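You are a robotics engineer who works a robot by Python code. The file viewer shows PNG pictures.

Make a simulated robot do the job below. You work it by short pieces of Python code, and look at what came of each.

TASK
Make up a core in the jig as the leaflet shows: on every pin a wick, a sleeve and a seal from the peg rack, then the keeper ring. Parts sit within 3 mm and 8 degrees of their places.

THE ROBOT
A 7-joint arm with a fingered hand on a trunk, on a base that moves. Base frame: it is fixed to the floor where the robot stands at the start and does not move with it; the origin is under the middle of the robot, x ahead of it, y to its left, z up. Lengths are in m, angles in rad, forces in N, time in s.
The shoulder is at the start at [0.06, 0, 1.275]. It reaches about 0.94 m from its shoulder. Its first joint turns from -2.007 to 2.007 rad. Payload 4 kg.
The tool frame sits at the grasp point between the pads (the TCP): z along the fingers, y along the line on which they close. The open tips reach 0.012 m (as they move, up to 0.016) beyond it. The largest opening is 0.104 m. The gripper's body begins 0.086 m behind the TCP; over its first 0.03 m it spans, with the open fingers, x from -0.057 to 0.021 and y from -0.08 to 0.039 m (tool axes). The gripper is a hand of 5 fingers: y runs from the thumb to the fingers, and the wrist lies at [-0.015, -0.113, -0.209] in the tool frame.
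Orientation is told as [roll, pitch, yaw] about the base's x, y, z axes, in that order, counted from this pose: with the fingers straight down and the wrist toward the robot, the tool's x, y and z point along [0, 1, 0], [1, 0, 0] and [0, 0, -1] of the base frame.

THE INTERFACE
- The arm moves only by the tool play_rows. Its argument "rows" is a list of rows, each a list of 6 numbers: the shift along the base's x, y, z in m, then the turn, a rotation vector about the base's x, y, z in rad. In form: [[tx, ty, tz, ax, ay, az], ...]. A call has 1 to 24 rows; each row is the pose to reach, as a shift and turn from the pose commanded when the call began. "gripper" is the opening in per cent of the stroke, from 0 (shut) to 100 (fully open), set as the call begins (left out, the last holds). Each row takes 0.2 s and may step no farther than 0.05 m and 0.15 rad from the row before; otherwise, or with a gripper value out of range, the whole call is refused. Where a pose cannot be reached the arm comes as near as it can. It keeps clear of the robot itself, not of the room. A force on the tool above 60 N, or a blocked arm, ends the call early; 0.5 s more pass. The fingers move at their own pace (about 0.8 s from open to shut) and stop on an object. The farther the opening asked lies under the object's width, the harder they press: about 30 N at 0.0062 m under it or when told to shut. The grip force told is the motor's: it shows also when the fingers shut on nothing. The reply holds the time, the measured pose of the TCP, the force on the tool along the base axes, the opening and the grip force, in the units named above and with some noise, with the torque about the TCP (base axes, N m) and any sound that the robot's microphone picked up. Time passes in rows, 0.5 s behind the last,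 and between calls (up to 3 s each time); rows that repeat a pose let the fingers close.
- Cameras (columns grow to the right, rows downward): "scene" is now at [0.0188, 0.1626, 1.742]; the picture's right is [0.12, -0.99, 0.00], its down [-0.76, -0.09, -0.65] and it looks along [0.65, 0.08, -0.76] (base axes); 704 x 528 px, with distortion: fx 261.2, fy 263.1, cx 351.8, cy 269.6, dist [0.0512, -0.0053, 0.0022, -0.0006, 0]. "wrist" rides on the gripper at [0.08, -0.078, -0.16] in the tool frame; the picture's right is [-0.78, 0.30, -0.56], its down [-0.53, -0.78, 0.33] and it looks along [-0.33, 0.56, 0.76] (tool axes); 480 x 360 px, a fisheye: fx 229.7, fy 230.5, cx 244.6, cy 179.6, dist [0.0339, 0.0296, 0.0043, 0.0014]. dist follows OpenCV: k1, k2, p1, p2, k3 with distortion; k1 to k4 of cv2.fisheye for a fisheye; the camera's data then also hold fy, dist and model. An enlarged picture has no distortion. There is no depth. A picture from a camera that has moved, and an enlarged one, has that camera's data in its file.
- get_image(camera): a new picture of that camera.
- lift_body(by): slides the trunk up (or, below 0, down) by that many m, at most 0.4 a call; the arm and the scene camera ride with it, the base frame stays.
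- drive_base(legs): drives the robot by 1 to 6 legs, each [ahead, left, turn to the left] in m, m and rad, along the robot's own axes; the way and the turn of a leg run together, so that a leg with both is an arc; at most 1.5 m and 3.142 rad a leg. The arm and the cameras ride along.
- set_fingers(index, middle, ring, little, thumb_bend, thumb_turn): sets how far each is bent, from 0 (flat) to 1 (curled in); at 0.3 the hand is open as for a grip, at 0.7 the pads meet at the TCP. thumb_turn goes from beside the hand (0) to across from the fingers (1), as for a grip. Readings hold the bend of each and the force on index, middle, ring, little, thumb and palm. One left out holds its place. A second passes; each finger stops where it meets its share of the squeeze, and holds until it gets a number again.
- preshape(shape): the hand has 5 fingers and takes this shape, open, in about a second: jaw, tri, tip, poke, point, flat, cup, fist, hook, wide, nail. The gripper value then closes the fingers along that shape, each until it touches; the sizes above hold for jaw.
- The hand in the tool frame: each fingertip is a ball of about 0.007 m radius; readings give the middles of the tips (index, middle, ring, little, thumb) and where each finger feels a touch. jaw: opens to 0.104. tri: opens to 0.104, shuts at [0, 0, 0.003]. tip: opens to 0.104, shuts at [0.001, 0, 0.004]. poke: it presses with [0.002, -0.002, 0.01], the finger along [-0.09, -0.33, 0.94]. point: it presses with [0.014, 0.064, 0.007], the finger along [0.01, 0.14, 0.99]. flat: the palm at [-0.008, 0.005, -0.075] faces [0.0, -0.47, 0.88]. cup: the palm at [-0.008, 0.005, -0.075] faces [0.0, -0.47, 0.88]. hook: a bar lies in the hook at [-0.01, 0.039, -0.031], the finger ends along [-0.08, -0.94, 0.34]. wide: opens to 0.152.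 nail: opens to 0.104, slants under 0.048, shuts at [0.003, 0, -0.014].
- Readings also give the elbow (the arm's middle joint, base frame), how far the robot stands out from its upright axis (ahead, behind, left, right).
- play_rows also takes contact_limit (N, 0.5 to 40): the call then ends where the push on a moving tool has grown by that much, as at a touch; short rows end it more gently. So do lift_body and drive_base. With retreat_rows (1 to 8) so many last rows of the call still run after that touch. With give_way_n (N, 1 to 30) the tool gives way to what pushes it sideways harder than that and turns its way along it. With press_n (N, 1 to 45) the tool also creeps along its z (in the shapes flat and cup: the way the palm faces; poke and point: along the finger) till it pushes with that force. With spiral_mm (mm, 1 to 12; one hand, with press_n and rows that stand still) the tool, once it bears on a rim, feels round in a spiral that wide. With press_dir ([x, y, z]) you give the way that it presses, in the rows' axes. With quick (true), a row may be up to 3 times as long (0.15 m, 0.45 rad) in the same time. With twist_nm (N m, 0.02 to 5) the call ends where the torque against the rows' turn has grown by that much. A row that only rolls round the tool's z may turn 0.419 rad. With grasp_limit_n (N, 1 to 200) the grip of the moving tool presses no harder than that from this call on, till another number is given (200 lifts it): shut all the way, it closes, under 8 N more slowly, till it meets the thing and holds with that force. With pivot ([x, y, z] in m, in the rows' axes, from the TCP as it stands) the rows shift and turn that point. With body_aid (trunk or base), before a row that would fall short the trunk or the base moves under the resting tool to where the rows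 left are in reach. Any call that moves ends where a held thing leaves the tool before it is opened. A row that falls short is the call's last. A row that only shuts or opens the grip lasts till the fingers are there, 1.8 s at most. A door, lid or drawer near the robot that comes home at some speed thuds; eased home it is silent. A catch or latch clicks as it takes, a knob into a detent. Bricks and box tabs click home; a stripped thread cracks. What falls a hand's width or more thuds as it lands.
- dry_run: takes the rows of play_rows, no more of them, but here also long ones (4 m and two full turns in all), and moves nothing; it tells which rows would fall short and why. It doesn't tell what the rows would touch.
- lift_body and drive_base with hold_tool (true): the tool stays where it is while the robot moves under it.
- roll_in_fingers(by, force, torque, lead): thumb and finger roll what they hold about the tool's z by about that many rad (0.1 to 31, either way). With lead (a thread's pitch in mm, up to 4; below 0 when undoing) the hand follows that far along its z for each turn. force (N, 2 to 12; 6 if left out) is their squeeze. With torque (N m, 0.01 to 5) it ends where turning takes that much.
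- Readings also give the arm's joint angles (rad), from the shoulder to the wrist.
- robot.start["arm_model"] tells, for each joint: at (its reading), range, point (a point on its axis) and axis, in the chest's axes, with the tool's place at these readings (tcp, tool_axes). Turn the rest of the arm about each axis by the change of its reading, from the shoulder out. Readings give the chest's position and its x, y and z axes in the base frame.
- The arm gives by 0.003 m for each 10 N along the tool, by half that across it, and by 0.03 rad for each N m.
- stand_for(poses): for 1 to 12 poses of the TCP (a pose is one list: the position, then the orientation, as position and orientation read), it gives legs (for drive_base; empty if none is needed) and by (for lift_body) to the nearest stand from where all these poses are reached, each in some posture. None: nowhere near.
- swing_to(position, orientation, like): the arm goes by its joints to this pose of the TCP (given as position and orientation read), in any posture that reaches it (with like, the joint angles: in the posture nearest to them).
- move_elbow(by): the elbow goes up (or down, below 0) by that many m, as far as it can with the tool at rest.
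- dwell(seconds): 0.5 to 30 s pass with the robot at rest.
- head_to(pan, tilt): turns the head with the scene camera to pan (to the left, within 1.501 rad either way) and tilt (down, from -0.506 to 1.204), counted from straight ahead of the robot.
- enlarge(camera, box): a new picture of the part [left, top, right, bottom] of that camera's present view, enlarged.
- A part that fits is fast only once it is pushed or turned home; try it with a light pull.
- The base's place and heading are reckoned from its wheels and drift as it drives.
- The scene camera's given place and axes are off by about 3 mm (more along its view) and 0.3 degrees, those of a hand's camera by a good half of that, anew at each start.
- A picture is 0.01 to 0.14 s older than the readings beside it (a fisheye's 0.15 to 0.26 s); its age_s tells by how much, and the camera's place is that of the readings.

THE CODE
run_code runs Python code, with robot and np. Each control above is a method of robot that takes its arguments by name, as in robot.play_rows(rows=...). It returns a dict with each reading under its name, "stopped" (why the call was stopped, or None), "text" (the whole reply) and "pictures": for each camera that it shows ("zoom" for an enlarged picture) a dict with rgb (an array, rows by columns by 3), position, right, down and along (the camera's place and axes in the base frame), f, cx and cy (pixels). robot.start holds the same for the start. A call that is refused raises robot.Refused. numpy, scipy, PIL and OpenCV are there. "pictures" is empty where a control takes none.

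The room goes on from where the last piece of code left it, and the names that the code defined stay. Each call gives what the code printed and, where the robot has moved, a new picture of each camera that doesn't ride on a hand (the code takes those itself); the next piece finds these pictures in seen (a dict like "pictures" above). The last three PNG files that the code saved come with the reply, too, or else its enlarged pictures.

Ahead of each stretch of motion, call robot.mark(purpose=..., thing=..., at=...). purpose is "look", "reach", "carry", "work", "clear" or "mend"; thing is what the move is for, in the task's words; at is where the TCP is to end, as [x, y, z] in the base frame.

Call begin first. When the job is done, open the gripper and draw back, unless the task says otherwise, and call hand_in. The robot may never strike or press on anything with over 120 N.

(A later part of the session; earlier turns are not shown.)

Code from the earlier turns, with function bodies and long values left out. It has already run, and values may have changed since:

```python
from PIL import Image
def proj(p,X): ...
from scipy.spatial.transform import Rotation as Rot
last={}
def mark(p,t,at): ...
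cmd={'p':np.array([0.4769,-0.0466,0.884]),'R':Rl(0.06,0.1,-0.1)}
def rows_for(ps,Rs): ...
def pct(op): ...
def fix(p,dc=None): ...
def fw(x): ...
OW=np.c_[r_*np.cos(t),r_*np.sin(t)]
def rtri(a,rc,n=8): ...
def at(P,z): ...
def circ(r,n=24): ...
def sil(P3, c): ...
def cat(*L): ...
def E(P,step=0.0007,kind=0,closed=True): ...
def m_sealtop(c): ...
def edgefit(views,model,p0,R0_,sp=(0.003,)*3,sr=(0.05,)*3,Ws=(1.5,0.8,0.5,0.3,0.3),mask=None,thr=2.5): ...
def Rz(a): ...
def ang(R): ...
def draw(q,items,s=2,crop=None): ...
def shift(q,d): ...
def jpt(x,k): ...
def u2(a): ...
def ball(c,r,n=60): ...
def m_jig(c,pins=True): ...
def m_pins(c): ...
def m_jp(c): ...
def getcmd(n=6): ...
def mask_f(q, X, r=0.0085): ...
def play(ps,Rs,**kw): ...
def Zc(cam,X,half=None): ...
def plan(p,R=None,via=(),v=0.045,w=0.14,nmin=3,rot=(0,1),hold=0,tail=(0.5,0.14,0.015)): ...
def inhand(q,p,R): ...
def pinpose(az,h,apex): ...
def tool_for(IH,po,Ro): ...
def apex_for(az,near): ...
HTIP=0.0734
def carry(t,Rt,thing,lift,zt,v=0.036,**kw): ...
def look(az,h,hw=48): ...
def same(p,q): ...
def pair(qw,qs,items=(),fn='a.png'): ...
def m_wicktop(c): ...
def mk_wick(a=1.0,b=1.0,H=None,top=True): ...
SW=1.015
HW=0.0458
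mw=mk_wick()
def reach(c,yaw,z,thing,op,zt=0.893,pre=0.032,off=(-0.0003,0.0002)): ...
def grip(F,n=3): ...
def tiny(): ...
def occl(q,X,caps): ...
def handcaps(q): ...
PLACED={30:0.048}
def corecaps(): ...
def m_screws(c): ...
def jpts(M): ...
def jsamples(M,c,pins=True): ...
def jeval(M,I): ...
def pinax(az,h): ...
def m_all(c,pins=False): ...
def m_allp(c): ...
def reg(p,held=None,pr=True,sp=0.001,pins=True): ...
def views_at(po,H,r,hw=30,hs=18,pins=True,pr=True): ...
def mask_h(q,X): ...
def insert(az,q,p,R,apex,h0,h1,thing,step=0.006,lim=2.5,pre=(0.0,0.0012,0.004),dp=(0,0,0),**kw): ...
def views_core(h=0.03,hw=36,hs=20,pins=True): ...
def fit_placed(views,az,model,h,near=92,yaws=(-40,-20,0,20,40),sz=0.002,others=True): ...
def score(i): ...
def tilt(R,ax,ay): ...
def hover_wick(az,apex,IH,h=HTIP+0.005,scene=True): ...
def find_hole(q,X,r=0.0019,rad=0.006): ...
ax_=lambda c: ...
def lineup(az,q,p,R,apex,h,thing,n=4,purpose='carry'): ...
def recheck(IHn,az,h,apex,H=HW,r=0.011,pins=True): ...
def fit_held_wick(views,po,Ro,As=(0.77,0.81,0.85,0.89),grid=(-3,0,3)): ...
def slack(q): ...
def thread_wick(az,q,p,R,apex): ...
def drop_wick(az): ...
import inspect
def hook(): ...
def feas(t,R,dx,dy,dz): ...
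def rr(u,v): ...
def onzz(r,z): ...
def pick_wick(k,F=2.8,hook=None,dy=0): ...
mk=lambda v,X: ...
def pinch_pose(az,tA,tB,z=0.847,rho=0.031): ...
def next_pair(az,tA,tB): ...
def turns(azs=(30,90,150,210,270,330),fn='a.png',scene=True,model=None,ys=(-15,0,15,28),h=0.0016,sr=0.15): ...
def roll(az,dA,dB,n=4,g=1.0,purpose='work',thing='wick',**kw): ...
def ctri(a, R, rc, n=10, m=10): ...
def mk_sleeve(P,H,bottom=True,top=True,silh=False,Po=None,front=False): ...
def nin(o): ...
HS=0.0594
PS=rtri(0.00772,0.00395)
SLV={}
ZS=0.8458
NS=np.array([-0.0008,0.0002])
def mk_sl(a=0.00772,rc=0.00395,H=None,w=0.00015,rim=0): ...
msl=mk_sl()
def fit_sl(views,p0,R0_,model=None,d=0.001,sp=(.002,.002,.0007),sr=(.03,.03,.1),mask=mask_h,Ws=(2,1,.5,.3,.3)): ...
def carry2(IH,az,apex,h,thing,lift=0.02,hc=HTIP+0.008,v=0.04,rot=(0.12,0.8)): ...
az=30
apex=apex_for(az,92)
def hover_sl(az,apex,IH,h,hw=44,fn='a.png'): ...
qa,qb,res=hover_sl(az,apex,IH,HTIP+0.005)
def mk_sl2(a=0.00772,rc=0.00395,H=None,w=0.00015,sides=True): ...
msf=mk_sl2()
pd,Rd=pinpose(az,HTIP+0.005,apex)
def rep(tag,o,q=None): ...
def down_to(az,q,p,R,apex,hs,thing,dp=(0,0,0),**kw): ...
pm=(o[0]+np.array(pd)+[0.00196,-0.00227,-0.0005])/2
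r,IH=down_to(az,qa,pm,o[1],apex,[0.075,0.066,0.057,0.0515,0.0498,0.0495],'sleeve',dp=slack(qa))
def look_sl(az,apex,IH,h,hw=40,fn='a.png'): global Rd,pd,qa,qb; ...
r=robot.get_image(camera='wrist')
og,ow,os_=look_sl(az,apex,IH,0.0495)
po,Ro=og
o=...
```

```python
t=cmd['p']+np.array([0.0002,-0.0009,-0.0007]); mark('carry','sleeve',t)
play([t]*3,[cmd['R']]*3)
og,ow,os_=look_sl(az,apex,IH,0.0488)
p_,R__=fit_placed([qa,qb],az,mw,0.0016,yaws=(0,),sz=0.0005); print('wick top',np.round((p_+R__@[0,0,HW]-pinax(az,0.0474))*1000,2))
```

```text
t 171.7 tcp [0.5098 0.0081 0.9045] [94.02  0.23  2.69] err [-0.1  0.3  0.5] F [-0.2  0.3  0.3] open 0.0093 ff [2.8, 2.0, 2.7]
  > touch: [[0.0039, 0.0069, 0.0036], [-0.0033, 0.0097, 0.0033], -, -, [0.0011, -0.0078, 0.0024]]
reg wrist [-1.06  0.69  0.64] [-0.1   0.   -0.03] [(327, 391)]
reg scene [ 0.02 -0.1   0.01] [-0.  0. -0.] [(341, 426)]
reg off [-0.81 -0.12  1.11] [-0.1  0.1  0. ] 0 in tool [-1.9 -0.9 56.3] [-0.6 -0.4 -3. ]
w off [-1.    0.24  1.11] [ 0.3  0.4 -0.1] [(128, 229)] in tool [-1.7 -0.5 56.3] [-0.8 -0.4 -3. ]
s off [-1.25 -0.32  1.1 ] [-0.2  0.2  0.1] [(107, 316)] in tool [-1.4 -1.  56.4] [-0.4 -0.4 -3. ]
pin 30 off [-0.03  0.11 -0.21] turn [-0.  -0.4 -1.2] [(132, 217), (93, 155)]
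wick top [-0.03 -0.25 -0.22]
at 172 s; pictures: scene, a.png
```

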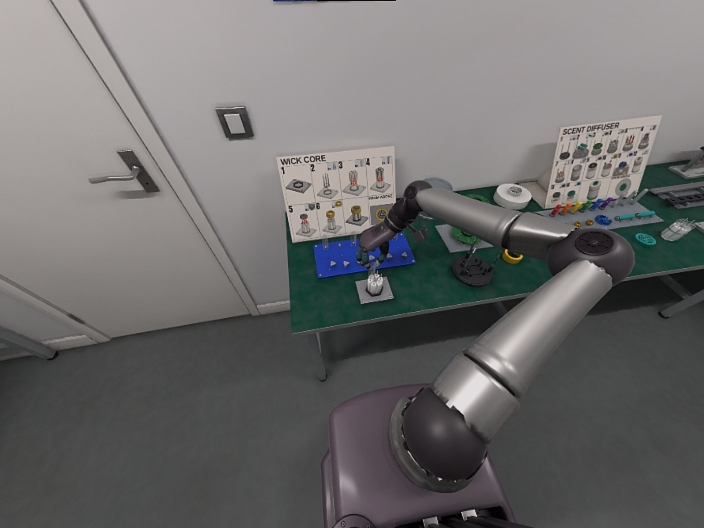

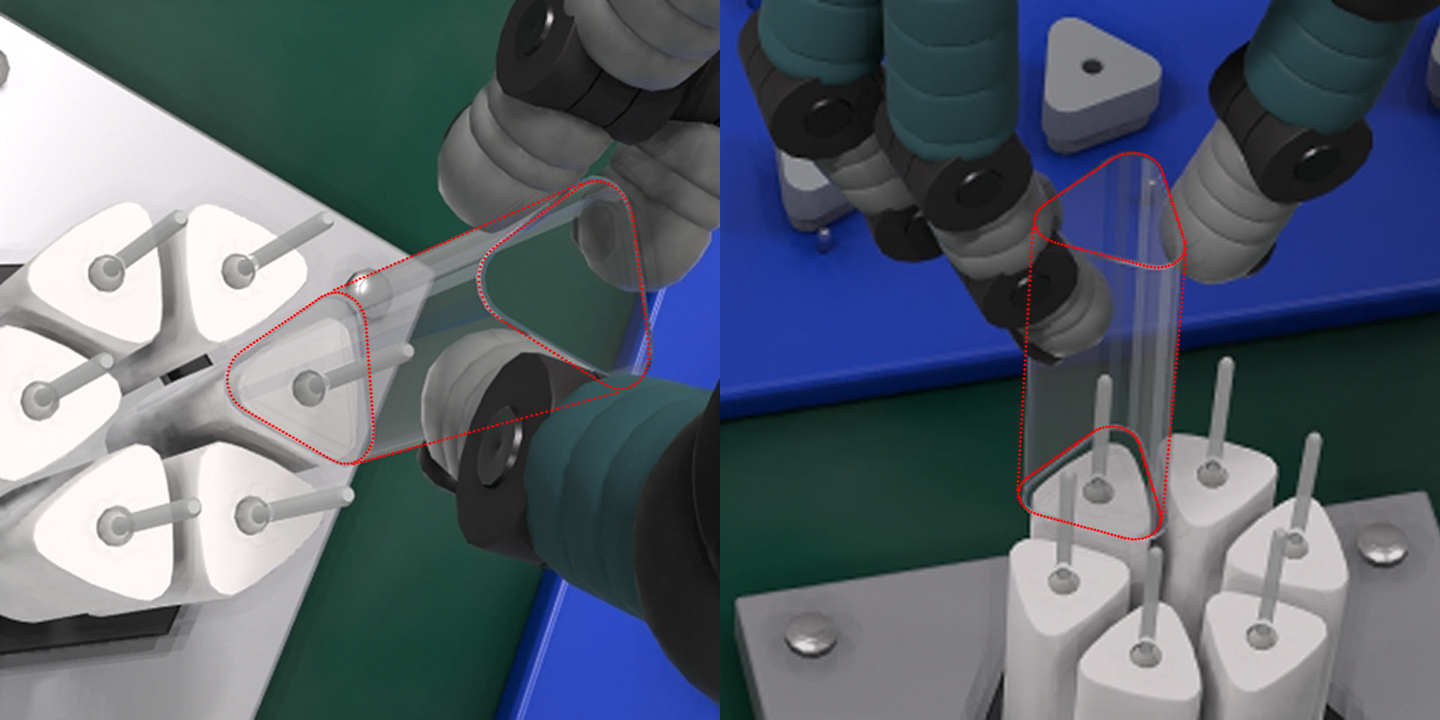

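```python
def slide(az,apex,IH,h0,dxy,h1,thing,pre=(0.0,0.001,0.0025,0.0045,0.008),step=0.005,lim=2.0,**kw):
    # h0: present height of the part's foot; goes along the pin
    hs=[h0-d for d in pre]; n=int(np.ceil((hs[-1]-h1)/step)); hs+=list(np.linspace(hs[-1],h1,n+1)[1:])
    ps=[cmd['p']+np.r_[dxy,0]+pinax(az,h)-pinax(az,h0) for h in hs]
    mark('carry',thing,ps[-1]); return play(ps+[ps[-1]],[cmd['R']]*(len(ps)+1),contact_limit=lim,**kw)
h1=0.0495-(cmd['p'][2]-0.8842); print(h1)
r=slide(az,apex,IH,0.0495,[0.0006,-0.0001],h1,'sleeve',pre=(0.0003,0.0012,0.0026,0.0045,0.008))
og,ow,os_=look_sl(az,apex,IH,h1)
```

```text
0.029735667565463877
t 173.8 tcp [0.5102 0.0078 0.884 ] [94.02  0.23  2.69] err [ 0.1  0.4 -0.2] F [-0.6  0.3 -0.1] open 0.0093 ff [2.7, 2.1, 2.6]
  > touch: [[0.0033, 0.0062, 0.0041], [-0.0042, 0.0099, 0.0034], -, -, [0.0023, -0.0076, 0.003]]
reg wrist [-1.18  0.65  1.79] [-0.07  0.02 -0.01] [(306, 371)]
reg scene [-0.02 -0.18  0.01] [-0.  0.  0.] [(310, 407)]
reg off [-0.34 -0.31  1.56] [-0.   0.1  0. ] 0 in tool [-1.9 -0.9 56.3] [-0.6 -0.4 -3. ]
w off [-0.26 -0.07  1.58] [0.3 0.1 0.1] [(106, 230)] in tool [-2.  -0.6 56.3] [-0.7 -0.4 -3.1]
s off [-1.02 -0.12  1.55] [-0.1  0.   0. ] [(84, 314)] in tool [-1.2 -0.6 56.4] [ 0.1 -0.  -3. ]
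at 174 s; pictures: scene, a.png
```

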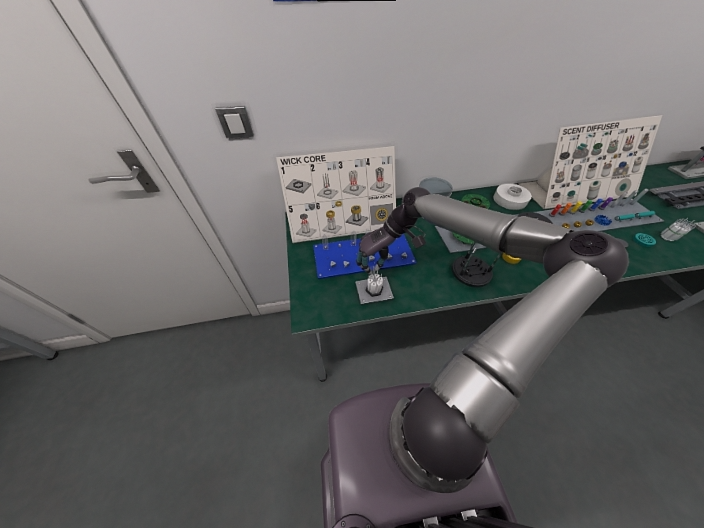

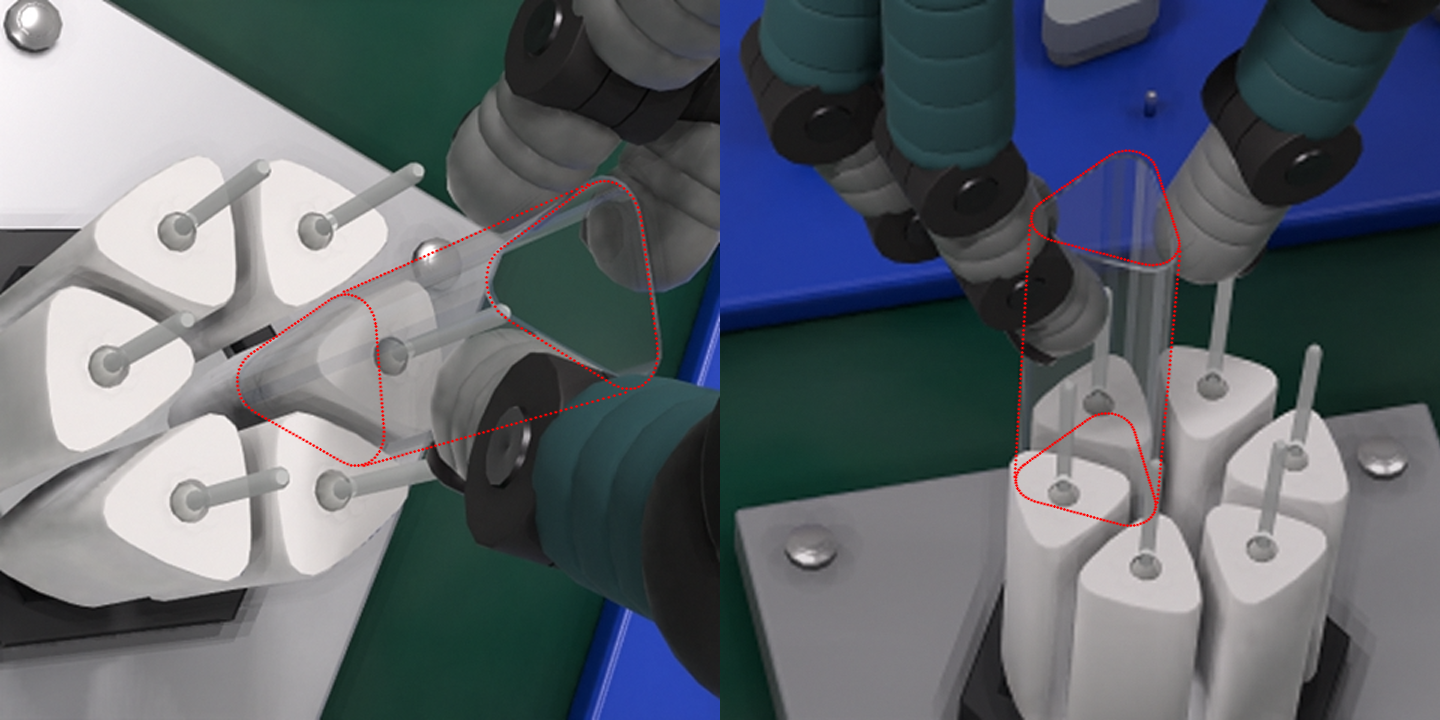

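```python
SLD={}
def fit_seated(views,az,hs=(0.0,0.002,0.005),ys=(-10,0,10),model=None):
    apex=apex_for(az,92); out=[]
    def mk(q,X): return occl(q,X,handcaps(q)+[(pinax(a,0.006),pinax(a,0.041),0.0075) for a in PLACED])
    for h in hs:
        pd_,Rd_=pinpose(az,h,apex)
        out+=[edgefit(views,model or msf,pd_,Rd_@Rz(a),sp=(.001,.001,.002),sr=(.02,.02,.2),Ws=(1.5,1,.5,.3,.3),thr=1.2,mask=mk) for a in ys]
    p,R,i=max(out,key=nin); pd_,Rd_=pinpose(az,0,apex); top=p+R@[0,0,HS]
    print('sleeve',az,'foot',np.round((p-pd_)*1000,1),'top',np.round((top-pinax(az,HS))*1000,1),'turn',np.round(ang(Rd_.T@R),1),i['in']); SLD[az]=(p,R); return p,R
def m_wtop(c): return cat(E(at(OW*SW,HW)),E(at(circ(0.00225),HW),0.0005))
def drop_sl(az):
    mark('clear','sleeve',cmd['p']+[0,0,0.005])
    play([cmd['p']]*2+[cmd['p']+[0,0,d] for d in (0.004,0.005,0.005)],[cmd['R']]*5,gripper=pct(0.030))
def check_sl(azs,**kw):
    global qa,qb
    qa,qb=views_core(h=0.038,hw=42,hs=19); it=[(msf,*fit_seated([qa,qb],a,**kw)) for a in azs]
    for a in azs: fit_placed([qa,qb],a,m_wtop,0.0016,yaws=(-8,0,8),sz=0.001)
    pair(qa,qb,it); pair(qa,qb,[],'b.png')
drop_sl(az); check_sl([az])
```

```text
t 176.0 tcp [0.5107 0.0085 0.8882] [94.02  0.34  2.64] err [ 0.6  1.2 -1. ] F [ 0.8 -0.4 -0.1] open 0.0292 ff [0.0, 0.1, 0.0]
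sleeve 30 foot [ 0.1 -0.4  1.6] top [ 0.  -0.1  1.6] turn [-0.   0.3  2.9] [(118, 208), (118, 200)]
pin 30 off [-0.15 -0.21 -0.13] turn [0.1 0.2 4.3] [(67, 101), (72, 105)]
at 176 s; pictures: scene, a.png, b.png
```

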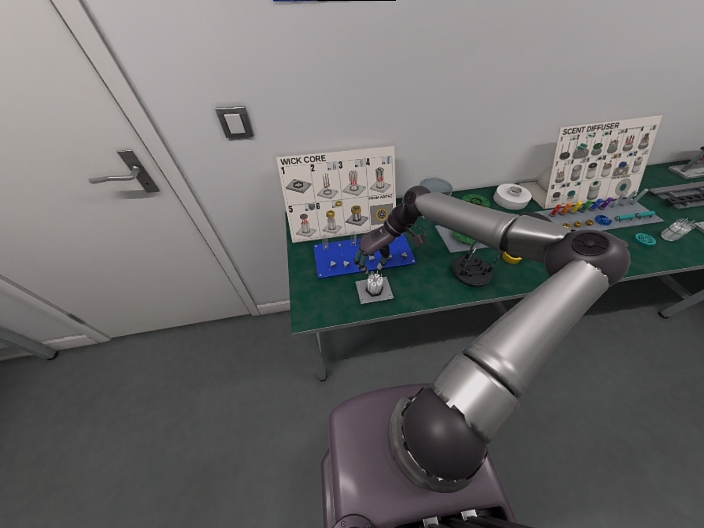

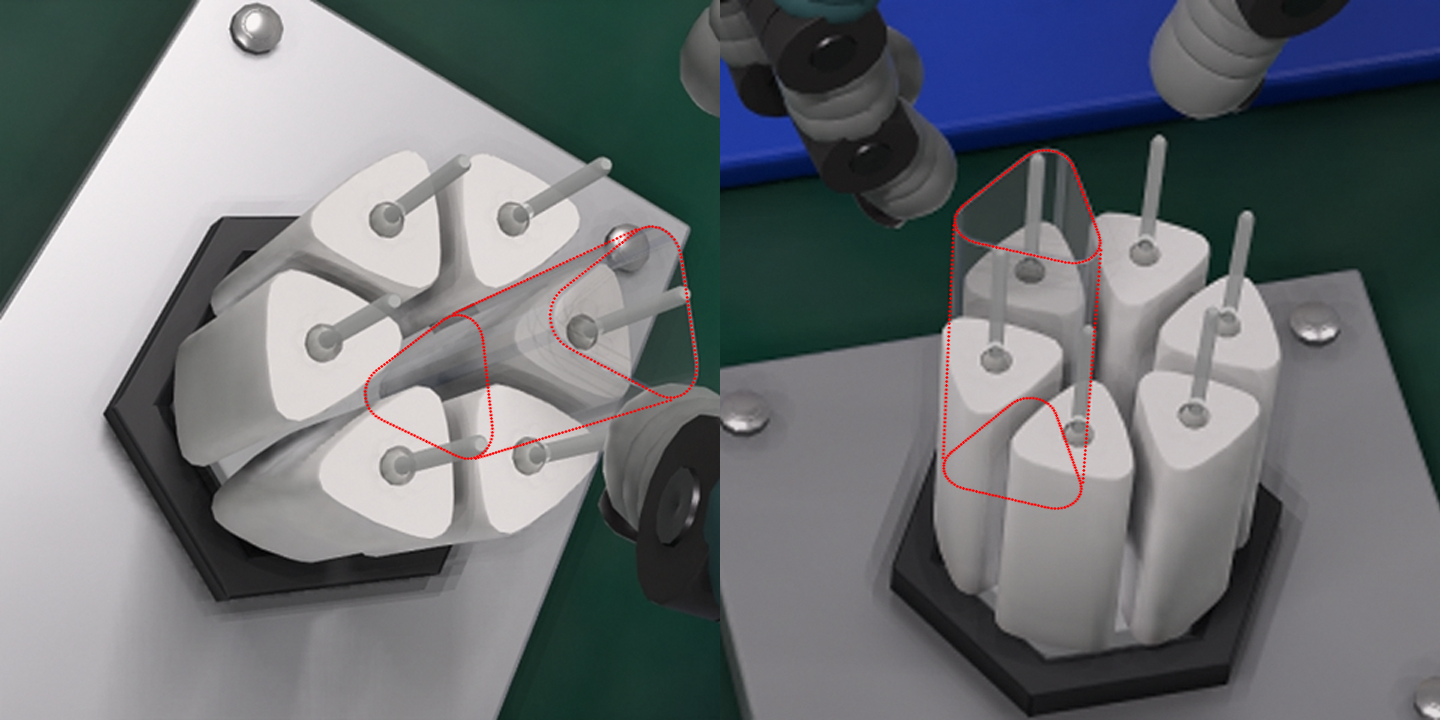

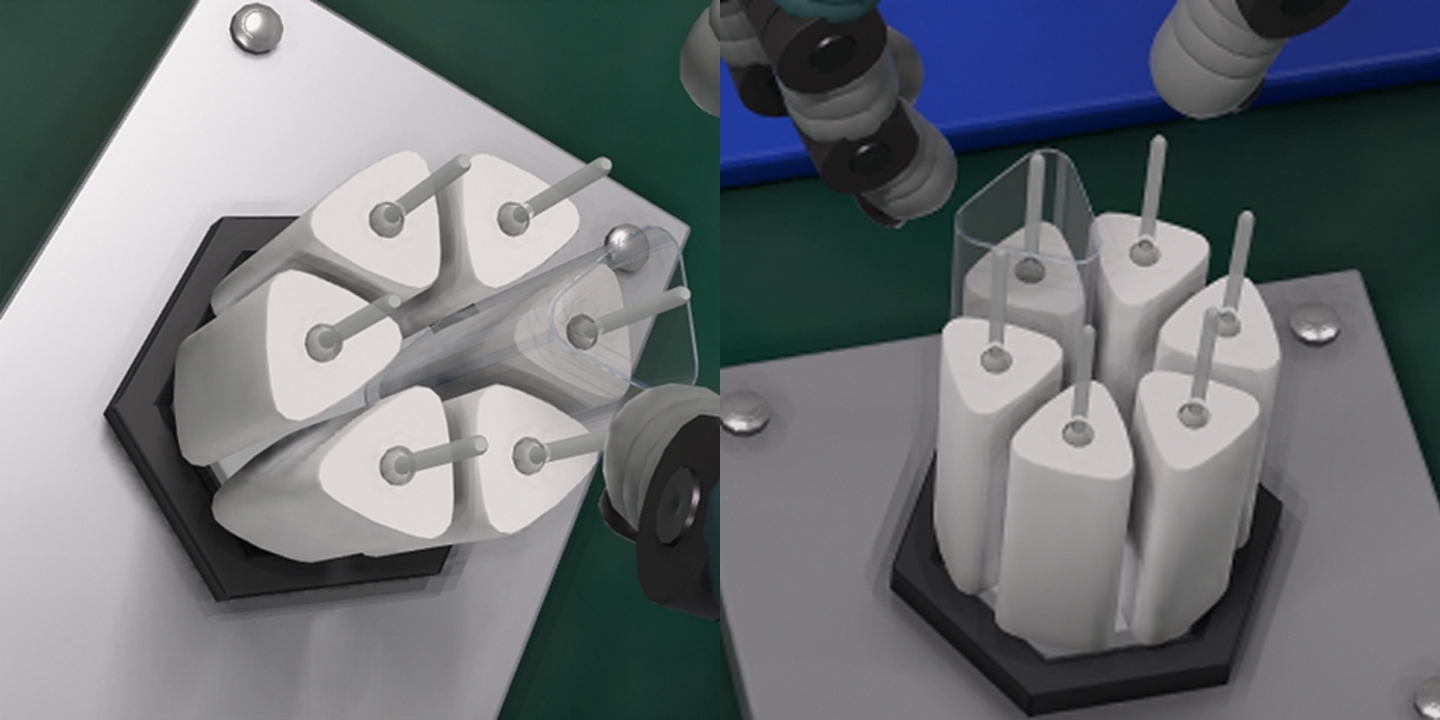

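```python
def pick_sl(k,F=3.0):
    yaw=ang(SLV[k][1])[2]
    reach(SLV[k][0],yaw,ZS,'sleeve',0.032,off=NS,zt=0.89,pre=0.026)
    q=fix(Zc('wrist',SLV[k][0]+[0,0,0.035],42))
    o=fit_sl([q],SLV[k][0],SLV[k][1],msl,sp=(.002,.002,.0015),sr=(.005,.005,.1)); IH=inhand(q,o[0],o[1])
    print('sleeve in tool',np.round(IH[0]*1000,1),'yaw',np.round(ang(o[1])[2]-yaw,1),o[2]['in'])
    e=IH[0][:2]-NS
    if np.hypot(*e)>0.004 or nin(o)<100: raise Exception('off')
    d=cmd['R']@np.r_[e*0.7,0] if np.hypot(*e)>0.0013 else np.zeros(3)
    play([cmd['p']+d]*3,[cmd['R']]*3,gripper=0,grasp_limit_n=F)
    q=fix(Zc('wrist',SLV[k][0]+[0,0,0.035],42))
    o=fit_sl([q],np.r_[o[0][:2]-d[:2]*0,cmd['p'][2]-0.0564],o[1],msl,sp=(.002,.002,.0003)); IH=inhand(q,o[0],o[1])
    print('held',np.round(IH[0]*1000,1),np.round(inhand(q,o[0]+o[1]@[0,0,HS],o[1])[0]*1000,1),'yaw',np.round(ang(o[1])[2]-yaw,1),o[2]['in'])
    if not 0.007<last['opening']<0.013: raise Exception('grip')
    return IH
def carry_hi(IH,az,apex,h,thing,lift=0.02,hold=1):
    t,Rt=tool_for(IH,*pinpose(az,h,apex)); p0=cmd['p'].copy(); mid=p0+0.55*(t-p0); mid[2]=t[2]+0.004; near=p0+0.95*(t-p0); near[2]=t[2]+0.003
    ps,Rs=plan(t,Rt,via=[p0+[0,0,lift/2],p0+[0,0,lift],mid,near],v=0.04,rot=(0.12,0.97),w=0.149,hold=hold)
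    d=robot.dry_run(rows=rows_for(ps,Rs))['text']
    if not d.startswith('every'): raise Exception(d)
    mark('carry',thing,t); return play(ps,Rs)
def hover_sl(az,apex,IH,h,hw=44,fn='a.png',scene=True):
    global pd,Rd,qa,qb
    po=cmd['p']+cmd['R']@IH[0]; qa,qb=views_at(po,HS,0.012,hw=hw,hs=20)
    po,Ro=qa['tcp']+qa['R']@IH[0],qa['R']@IH[1]; pd,Rd=pinpose(az,h,apex); top=po+Ro@[0,0,HS]; out=[]
    for dx in (-0.0024,-0.0008,0.0008,0.0024):
        for dy in (-0.0024,-0.0008,0.0008,0.0024):
            b=po+[dx,dy,0]; d=(top-b)/np.linalg.norm(top-b); R1=Rot.from_rotvec(np.cross(Ro[:,2],d)).as_matrix()@Ro
            out.append(edgefit([qa],msf,b,R1,sp=(.002,.002,.0002),sr=(.04,.04,.05),Ws=(1.2,.6,.3,.3),thr=1.2,mask=mask_h))
    out.sort(key=lambda o:-nin(o))
    for o in out[:3]: rep('w',o)
    ow=out[0]
    if scene:
        try: rep('s',fit_sl([qb],ow[0],ow[1],msf,d=0.0005,sp=(.003,.003,.0002),sr=(.01,.01,.05),Ws=(1,.5,.3,.3)))
        except Exception: pass
    pair(qa,qb,[(msf,ow[0],ow[1])],fn); return ow
IH=pick_sl(3); az=330; apex=apex_for(az,32)
carry_hi(IH,az,apex,HTIP+0.005,'sleeve'); ow=hover_sl(az,apex,IH,HTIP+0.005)
```

```text
t 179.3 tcp [ 0.7158 -0.0173  0.8448] [26.36  0.29  0.11] err [ 0.8  0.8 -1. ] F [-0.1  0.4  0.2] open 0.0309 ff [0.0, 0.0, 0.0]
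sleeve in tool [-1.3 -0.6 57.5] yaw 0.3 [(233, 276)]
t 180.8 tcp [ 0.7158 -0.0172  0.8449] [26.36  0.17  0.11] err [ 0.7  0.8 -0.9] F [0.2 0.2 0.2] open 0.006 ff [2.3, 3.0, 4.3]
  > touch: [[0.0055, 0.006, 0.0048], [-0.0034, 0.0064, 0.0054], -, -, [0.0004, -0.0085, 0.0033]]
held [-0.1 -0.1 56.5] [-1.3 -0.8 -2.9] yaw 1.8 [(173, 188)]
Traceback (most recent call last):
  File "code134", line 37, in <module>
    IH=pick_sl(3); az=330; apex=apex_for(az,32)
  File "code134", line 14, in pick_sl
    if not 0.007<last['opening']<0.013: raise Exception('grip')
                                        ^^^^^^^^^^^^^^^^^^^^^^^
Exception: grip
at 181 s; pictures: scene, 1002_zoom.png, 1005_zoom.png
```

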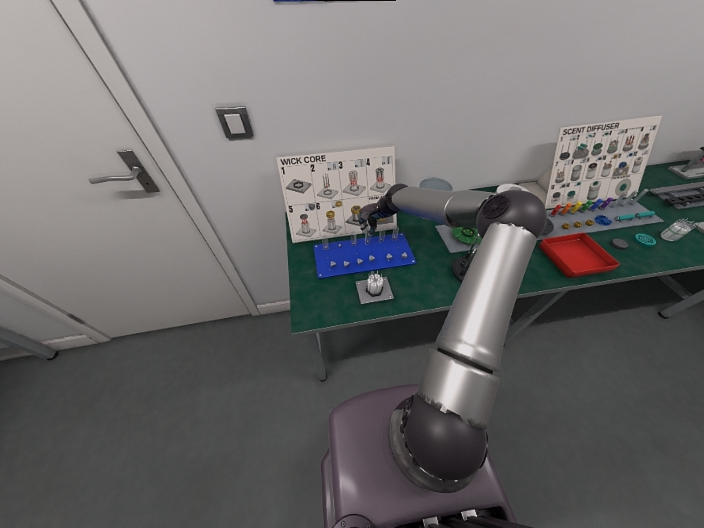

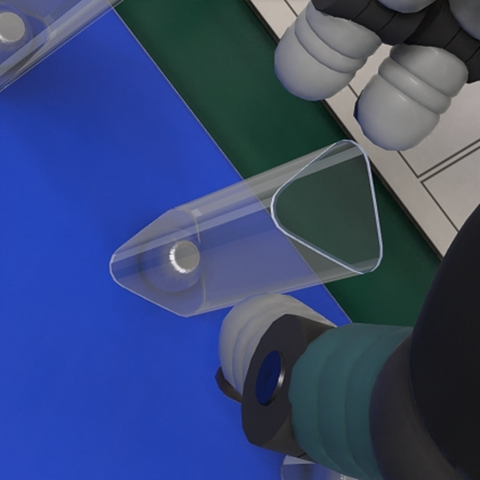

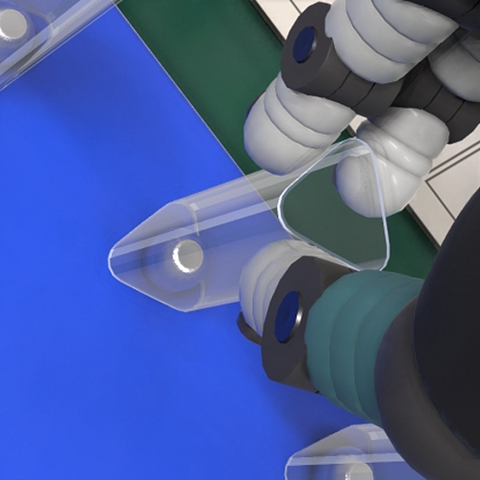

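```python
print(last['fingertips'])
q=fix(Zc('wrist',SLV[3][0]+[0,0,0.035],42)); o=fit_sl([q],np.r_[SLV[3][0][:2],cmd['p'][2]-0.0564],SLV[3][1],msl,sp=(.002,.002,.0003)); IH=inhand(q,o[0],o[1]); print(np.round(IH[0]*1000,1),o[2]['in'])
az=330; apex=apex_for(az,32)
carry_hi(IH,az,apex,HTIP+0.005,'sleeve'); ow=hover_sl(az,apex,IH,HTIP+0.005)
```

```text
[[0.0087, 0.0075, 0.0045], [-0.0091, 0.0104, 0.0055], [-0.0251, -0.0074, -0.0593], [-0.0358, -0.0076, -0.0647], [0.0001, -0.0157, 0.0037]]
[-0.1 -0.1 56.5] [(178, 189)]
t 183.5 tcp [ 0.5122 -0.0081  0.9326] [30.42  1.09 -0.06] err [ 0.9  0.8 -0.6] F [0.5 0.2 0.2] open 0.0056 ff [2.5, 3.0, 4.2]
  > touch: [[0.0045, 0.0058, 0.0051], [-0.0039, 0.0072, 0.0046], -, -, [0.0015, -0.0095, 0.0026]]
reg wrist [ 0.11 -0.26 -0.18] [ 0.13 -0.02 -0.18] [(359, 445)]
reg scene [ 0.04 -0.06  0.03] [-0.  0.  0.] [(332, 425)]
w off [-0.54  0.17 -0.13] [ 0.7 -0.4 -0.8] [(193, 228)] in tool [ 0.8 -0.3 56.5] [-1.  -1.2 -2.9]
w off [-0.53  0.18 -0.13] [ 0.7 -0.4 -1. ] [(192, 228)] in tool [ 0.8 -0.3 56.5] [-1.  -1.3 -2.9]
w off [-0.52  0.18 -0.14] [ 0.7 -0.4 -1. ] [(191, 228)] in tool [ 0.8 -0.3 56.5] [-1.  -1.2 -2.9]
s off [-1.21  0.98 -0.14] [ 0.8 -0.3 -1.1] [(208, 256)] in tool [ 1.8 -0.5 56.5] [-0.1 -1.4 -2.9]
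at 183 s; pictures: scene, a.png
```

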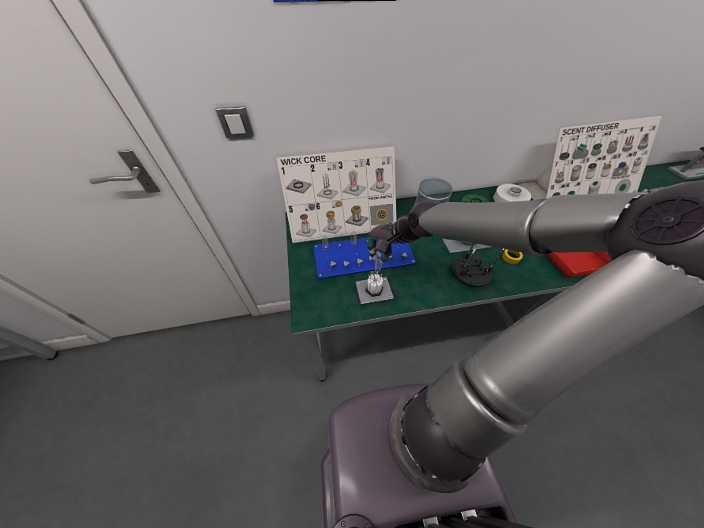

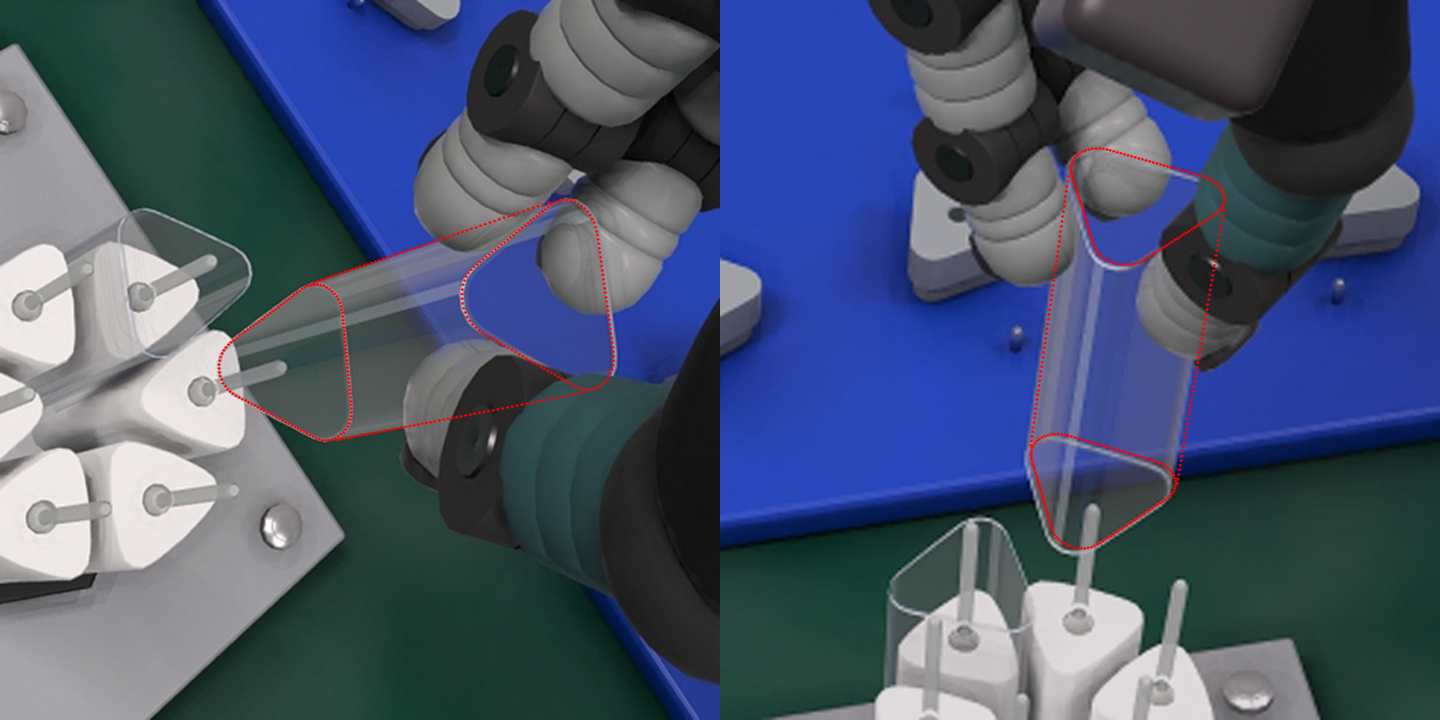

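```python
IHw=inhand(qa,ow[0],ow[1])
r,IH=down_to(az,qa,ow[0],ow[1],apex,[0.074,0.067,0.0615,0.056,0.0515,0.0497,0.0495,0.0495],'sleeve',dp=[0.0004,-0.0006,0],contact_limit=2)
og,ow,os_=look_sl(az,apex,IH,0.0495)
```

```text
t 185.3 tcp [ 0.5126 -0.0087  0.9049] [31.46  1.89 -0.86] err [ 0.6 -0.   0.5] F [0.3 0.1 0.3] open 0.0056 ff [2.5, 2.9, 4.0]
  > touch: [[0.0049, 0.0058, 0.0053], [-0.0038, 0.0064, 0.0049], -, -, [0.0013, -0.0095, 0.0033]]
reg wrist [-0.63  0.24  0.73] [-0.05  0.01 -0.08] [(367, 435)]
reg scene [-0.03 -0.09 -0.  ] [-0.  0.  0.] [(338, 426)]
reg off [-0.28  0.16  0.93] [-0.2  0.   0.1] 0 in tool [ 0.8 -0.3 56.5] [-1.  -1.2 -2.9]
w off [-0.27  0.07  0.97] [-0.3  0.  -0.1] [(156, 229)] in tool [ 0.7 -0.4 56.4] [-1.  -1.2 -2.9]
s off [-0.39  0.25  0.92] [-0.2  0.  -0.2] [(159, 247)] in tool [ 0.9 -0.4 56.5] [-0.9 -1.3 -2.9]
at 185 s; pictures: scene, a.png
```

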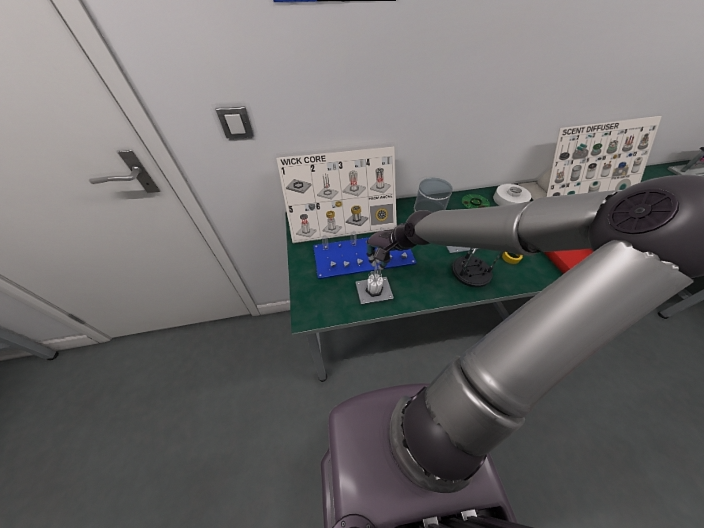

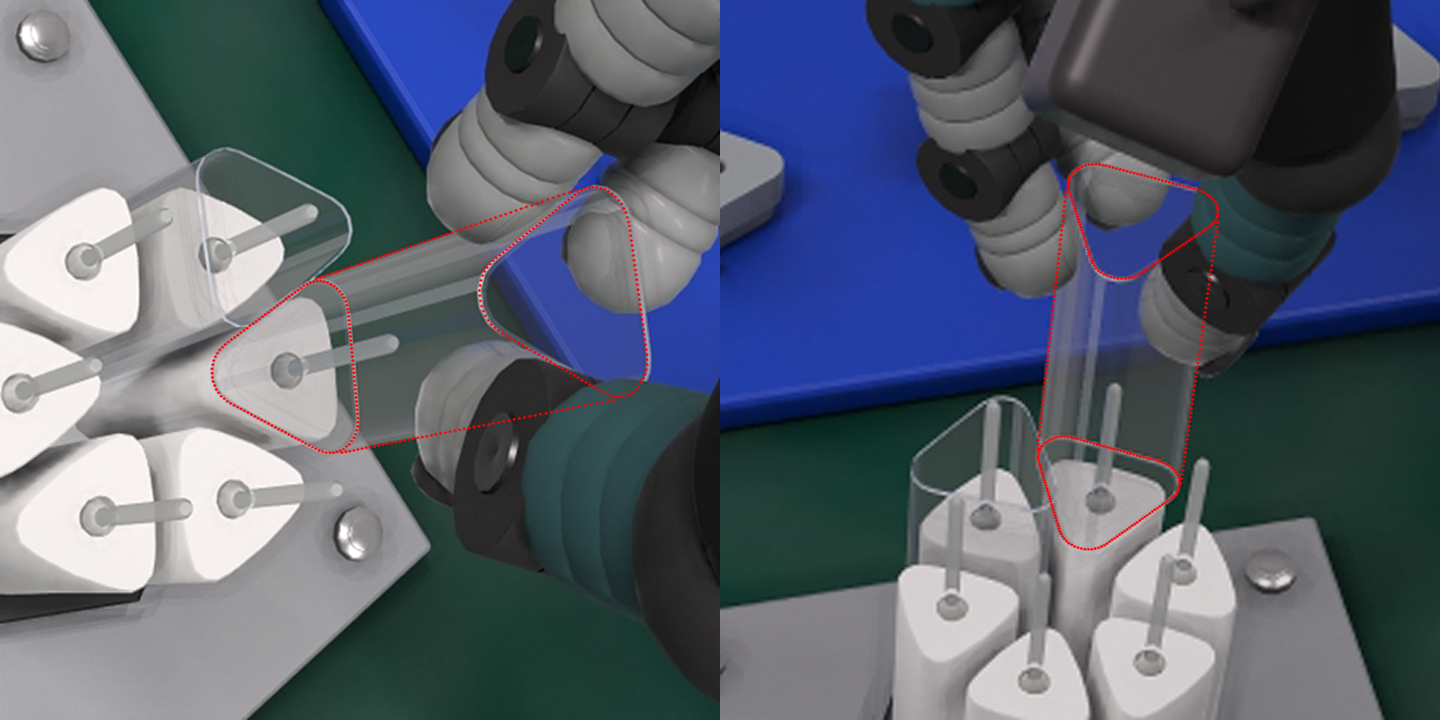

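```python
def finish_sl(az,apex,IH,dxy,h0=0.0495):
    h1=h0-(cmd['p'][2]-0.8846)
    r=slide(az,apex,IH,h0,dxy,h1,'sleeve',pre=(0.0008,0.0022,0.0042,0.008))
    q=fix(Zc('wrist',cmd['p']+cmd['R']@[0,0,0.025],40)); po,Ro=cmd['p']+cmd['R']@IH[0],cmd['R']@IH[1]
    mt=mk_sleeve(PS,0.0,bottom=False); T0=po+Ro@[0,0,HS]
    o=edgefit([q],mt,T0,Ro,sp=(.0015,.0015,.0015),sr=(.02,.02,.1),Ws=(2.5,1.2,.5,.3),thr=1.2,mask=mask_h)
    mv=np.linalg.norm(proj(q,o[0])[0]-proj(q,T0)[0])/q['f']*0.19*1000; print('top moved',round(mv,1),o[2]['in'],'turned',np.round(ang(Ro.T@o[1])[2],1))
    Image.fromarray(draw(q,[(msf,po,Ro)],1.5)).save('c.png')
    return (not r['stopped']) and mv<1.2
ok=finish_sl(az,apex,IH,[0.0001,-0.0001])
if ok: drop_sl(az); check_sl([30,330])
```

```text
t 187.2 tcp [ 0.5129 -0.0076  0.8847] [31.46  1.89 -0.86] err [1.2 0.9 0.1] F [ 0.5 -0.2 -0.2] open 0.0056 ff [2.6, 3.1, 4.2]
  > touch: [[0.0052, 0.0068, 0.0046], [-0.0036, 0.007, 0.0049], -, -, [0.0011, -0.0088, 0.0022]]
top moved 0.3 [(59, 61)] turned 0.5
t 189.3 tcp [ 0.5145 -0.0077  0.8903] [31.46  1.89 -0.86] err [2.9 0.8 0.7] F [-0.6  0.2  0.3] open 0.0312 ff [0.0, 0.0, 0.1]
sleeve 30 foot [ 0.7 -0.3  1.5] top [ 0.1 -0.1  1.5] turn [-0.5  0.2  3.3] [(191, 238), (121, 200)]
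sleeve 330 foot [ 0.5 -0.5  1.4] top [-0.  -0.1  1.4] turn [-0.6 -0.2  1.4] [(115, 188), (82, 155)]
pin 30 off [-0.08 -0.06 -0.6 ] turn [ 0.3 -0.1  3.4] [(87, 105), (78, 105)]
pin 330 off [-0.01 -0.03 -0.77] turn [0.3 0.3 1.7] [(93, 105), (81, 105)]
at 189 s; pictures: scene, c.png, a.png, b.png
```

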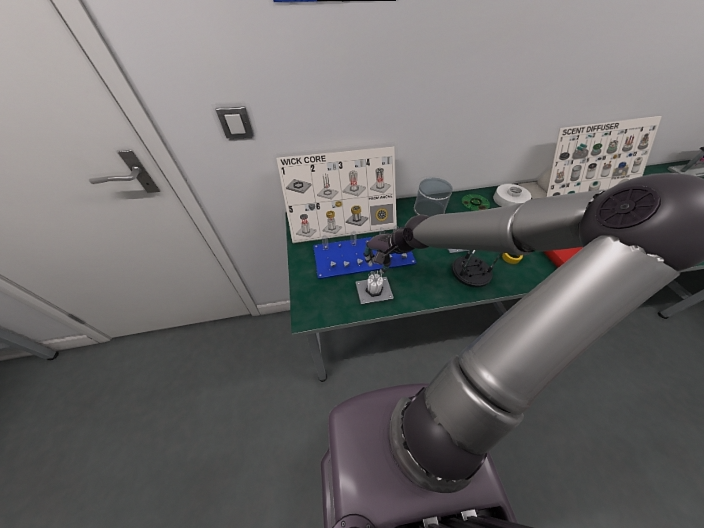

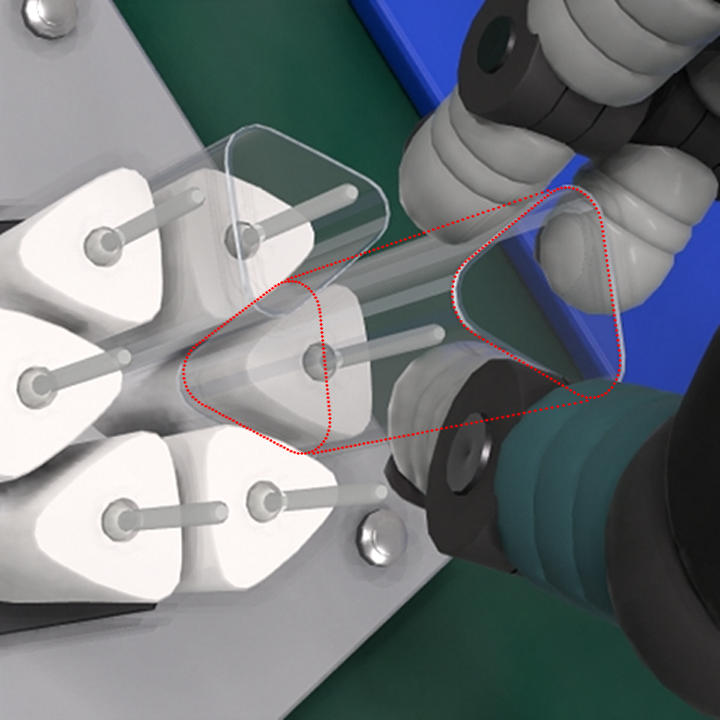

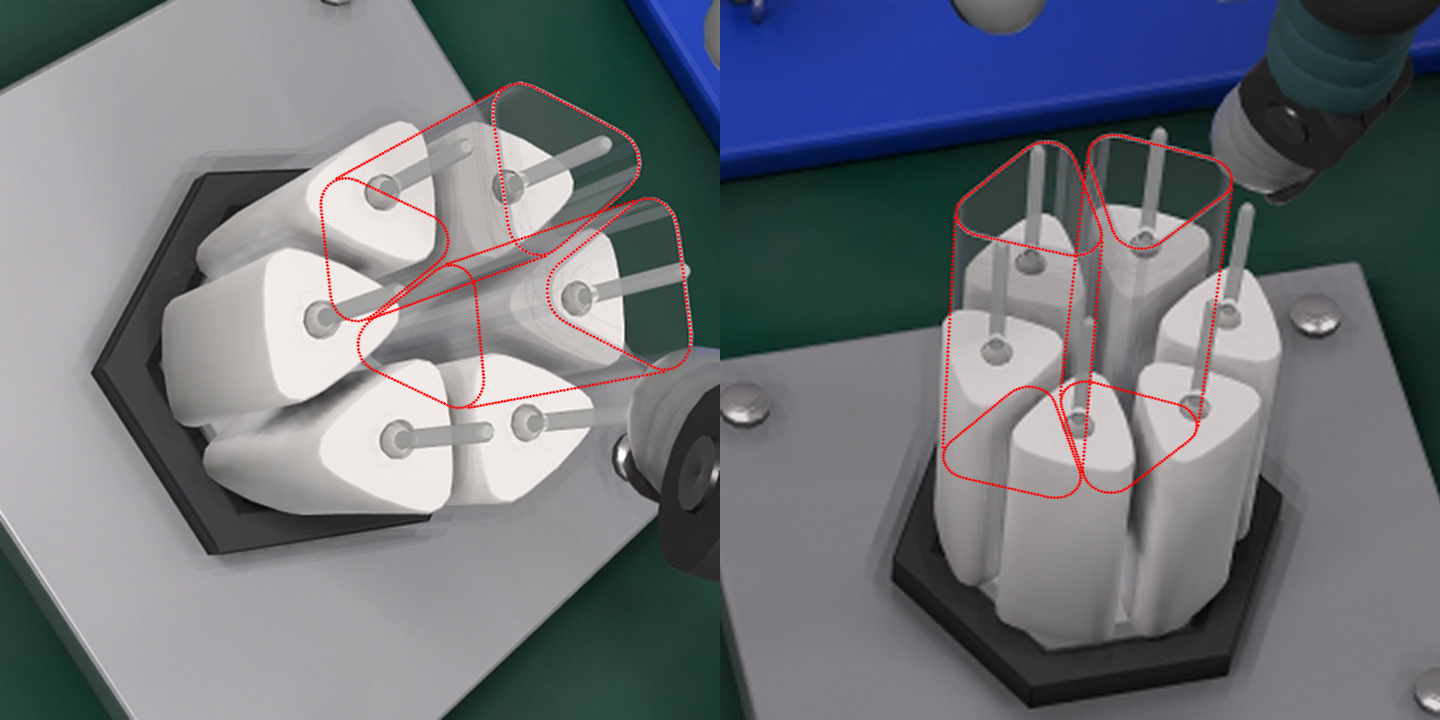

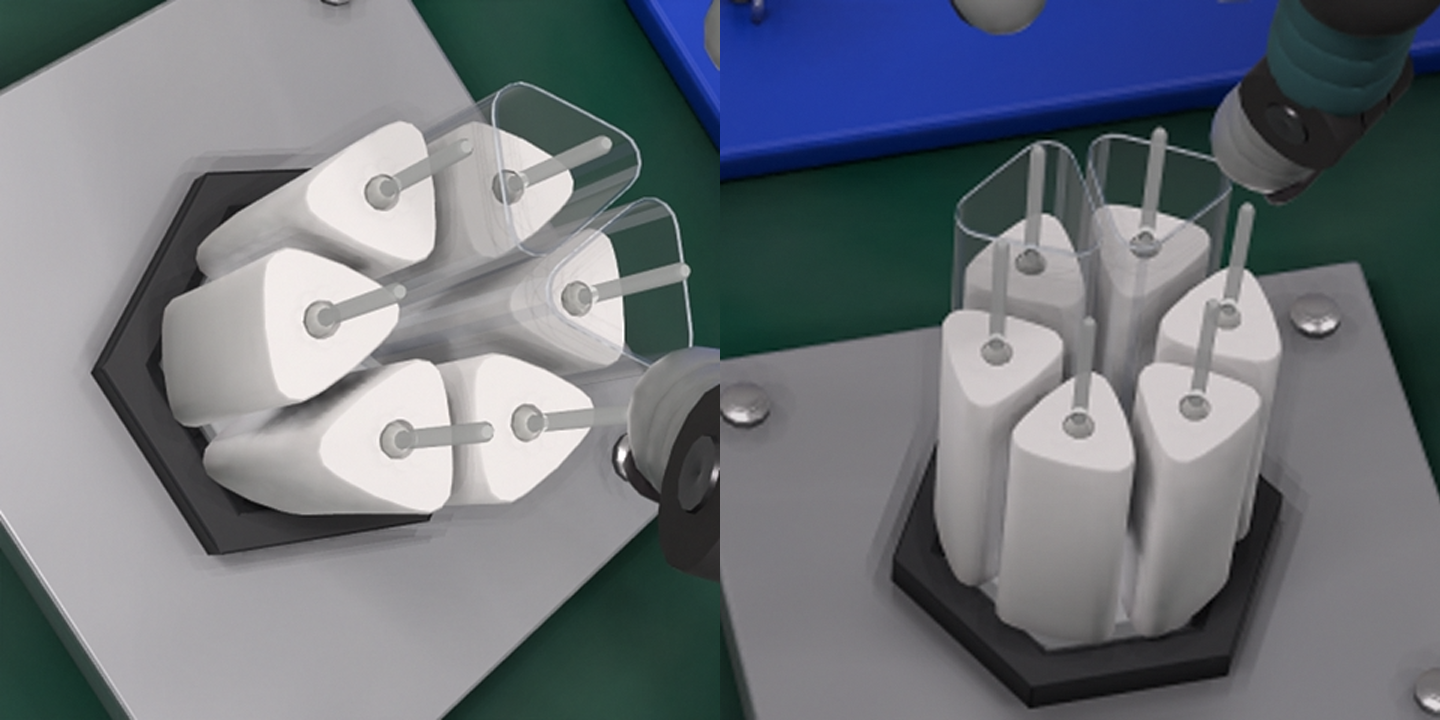

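```python
src=inspect.getsource(pick_sl).replace("0.007<last['opening']","0.0035<last['opening']"); exec(src)
def pick_sl(k,F=3.0):
    yaw=ang(SLV[k][1])[2]
    reach(SLV[k][0],yaw,ZS,'sleeve',0.032,off=NS,zt=0.89,pre=0.026)
    q=fix(Zc('wrist',SLV[k][0]+[0,0,0.035],42))
    o=fit_sl([q],SLV[k][0],SLV[k][1],msl,sp=(.002,.002,.0015),sr=(.005,.005,.1)); IH=inhand(q,o[0],o[1])
    print('sleeve in tool',np.round(IH[0]*1000,1),'yaw',np.round(ang(o[1])[2]-yaw,1),o[2]['in'])
    e=IH[0][:2]-NS
    if np.hypot(*e)>0.004 or nin(o)<100: raise Exception('off')
    d=cmd['R']@np.r_[e*0.7,0] if np.hypot(*e)>0.0013 else np.zeros(3)
    play([cmd['p']+d]*3,[cmd['R']]*3,gripper=0,grasp_limit_n=F)
    q=fix(Zc('wrist',SLV[k][0]+[0,0,0.035],42))
    o=fit_sl([q],np.r_[o[0][:2],cmd['p'][2]-0.0564],o[1],msl,sp=(.002,.002,.0003)); IH=inhand(q,o[0],o[1])
    print('held',np.round(IH[0]*1000,1),np.round(inhand(q,o[0]+o[1]@[0,0,HS],o[1])[0]*1000,1),'yaw',np.round(ang(o[1])[2]-yaw,1),o[2]['in'])
    if not 0.0035<last['opening']<0.014: raise Exception('grip')
    return IH
IH=pick_sl(4); az=90; apex=apex_for(az,32)
carry_hi(IH,az,apex,HTIP+0.005,'sleeve'); ow=hover_sl(az,apex,IH,HTIP+0.005)
```

```text
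t 191.8 tcp [ 0.7177 -0.072   0.845 ] [12.55  0.34  0.  ] err [-0.2 -0.2 -0.8] F [-0.2  0.2  0.2] open 0.0323 ff [0.0, 0.0, 0.1]
sleeve in tool [-2.4 -0.  58. ] yaw -3.4 [(234, 287)]
t 193.1 tcp [ 0.7189 -0.0716  0.8455] [12.55  0.34  0.  ] err [ 0.9  1.3 -0.3] F [0.3 0.  0.4] open 0.0074 ff [1.5, 1.3, 1.5]
  > touch: [[0.0043, 0.0059, 0.0036], [-0.004, 0.0069, 0.0043], -, -, [-0.0002, -0.011, 0.0032]]
held [-0.4 -1.7 56.4] [-0.2 -2.2 -3. ] yaw -1.6 [(169, 216)]
t 196.4 tcp [0.4972 0.0203 0.9337] [33.92  1.38 -1.09] err [1.4 1.4 0.7] F [-0.2 -0.2 -0.3] open 0.0067 ff [2.5, 2.4, 3.6]
  > touch: [[0.0051, 0.0052, 0.0044], [-0.0033, 0.0063, 0.0042], -, -, [-0.0007, -0.0092, 0.0027]]
reg wrist [ 0.05  0.79 -0.05] [-0.08  0.03  0.08] [(308, 353)]
reg scene [ 0.03 -0.11  0.  ] [-0.  0. -0.] [(318, 393)]
w off [ 1.22 -0.58 -0.07] [-1.7 -0.7  3.5] [(153, 240)] in tool [-2.3 -1.5 56.4] [-0.2 -2.  -3. ]
w off [ 0.28 -0.16 -0.07] [-1.2  0.1  1.6] [(149, 241)] in tool [-1.4 -2.1 56.4] [-0.2 -1.9 -3. ]
w off [ 0.18 -0.11 -0.05] [-1.2  0.2  1.1] [(144, 242)] in tool [-1.3 -2.1 56.4] [-0.1 -1.9 -3. ]
s off [ 0.27 -0.02 -0.08] [-1.3 -0.2  2.2] [(166, 261)] in tool [-1.3 -2.  56.4] [ 0.1 -2.1 -3. ]
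at 196 s; pictures: scene, a.png
```

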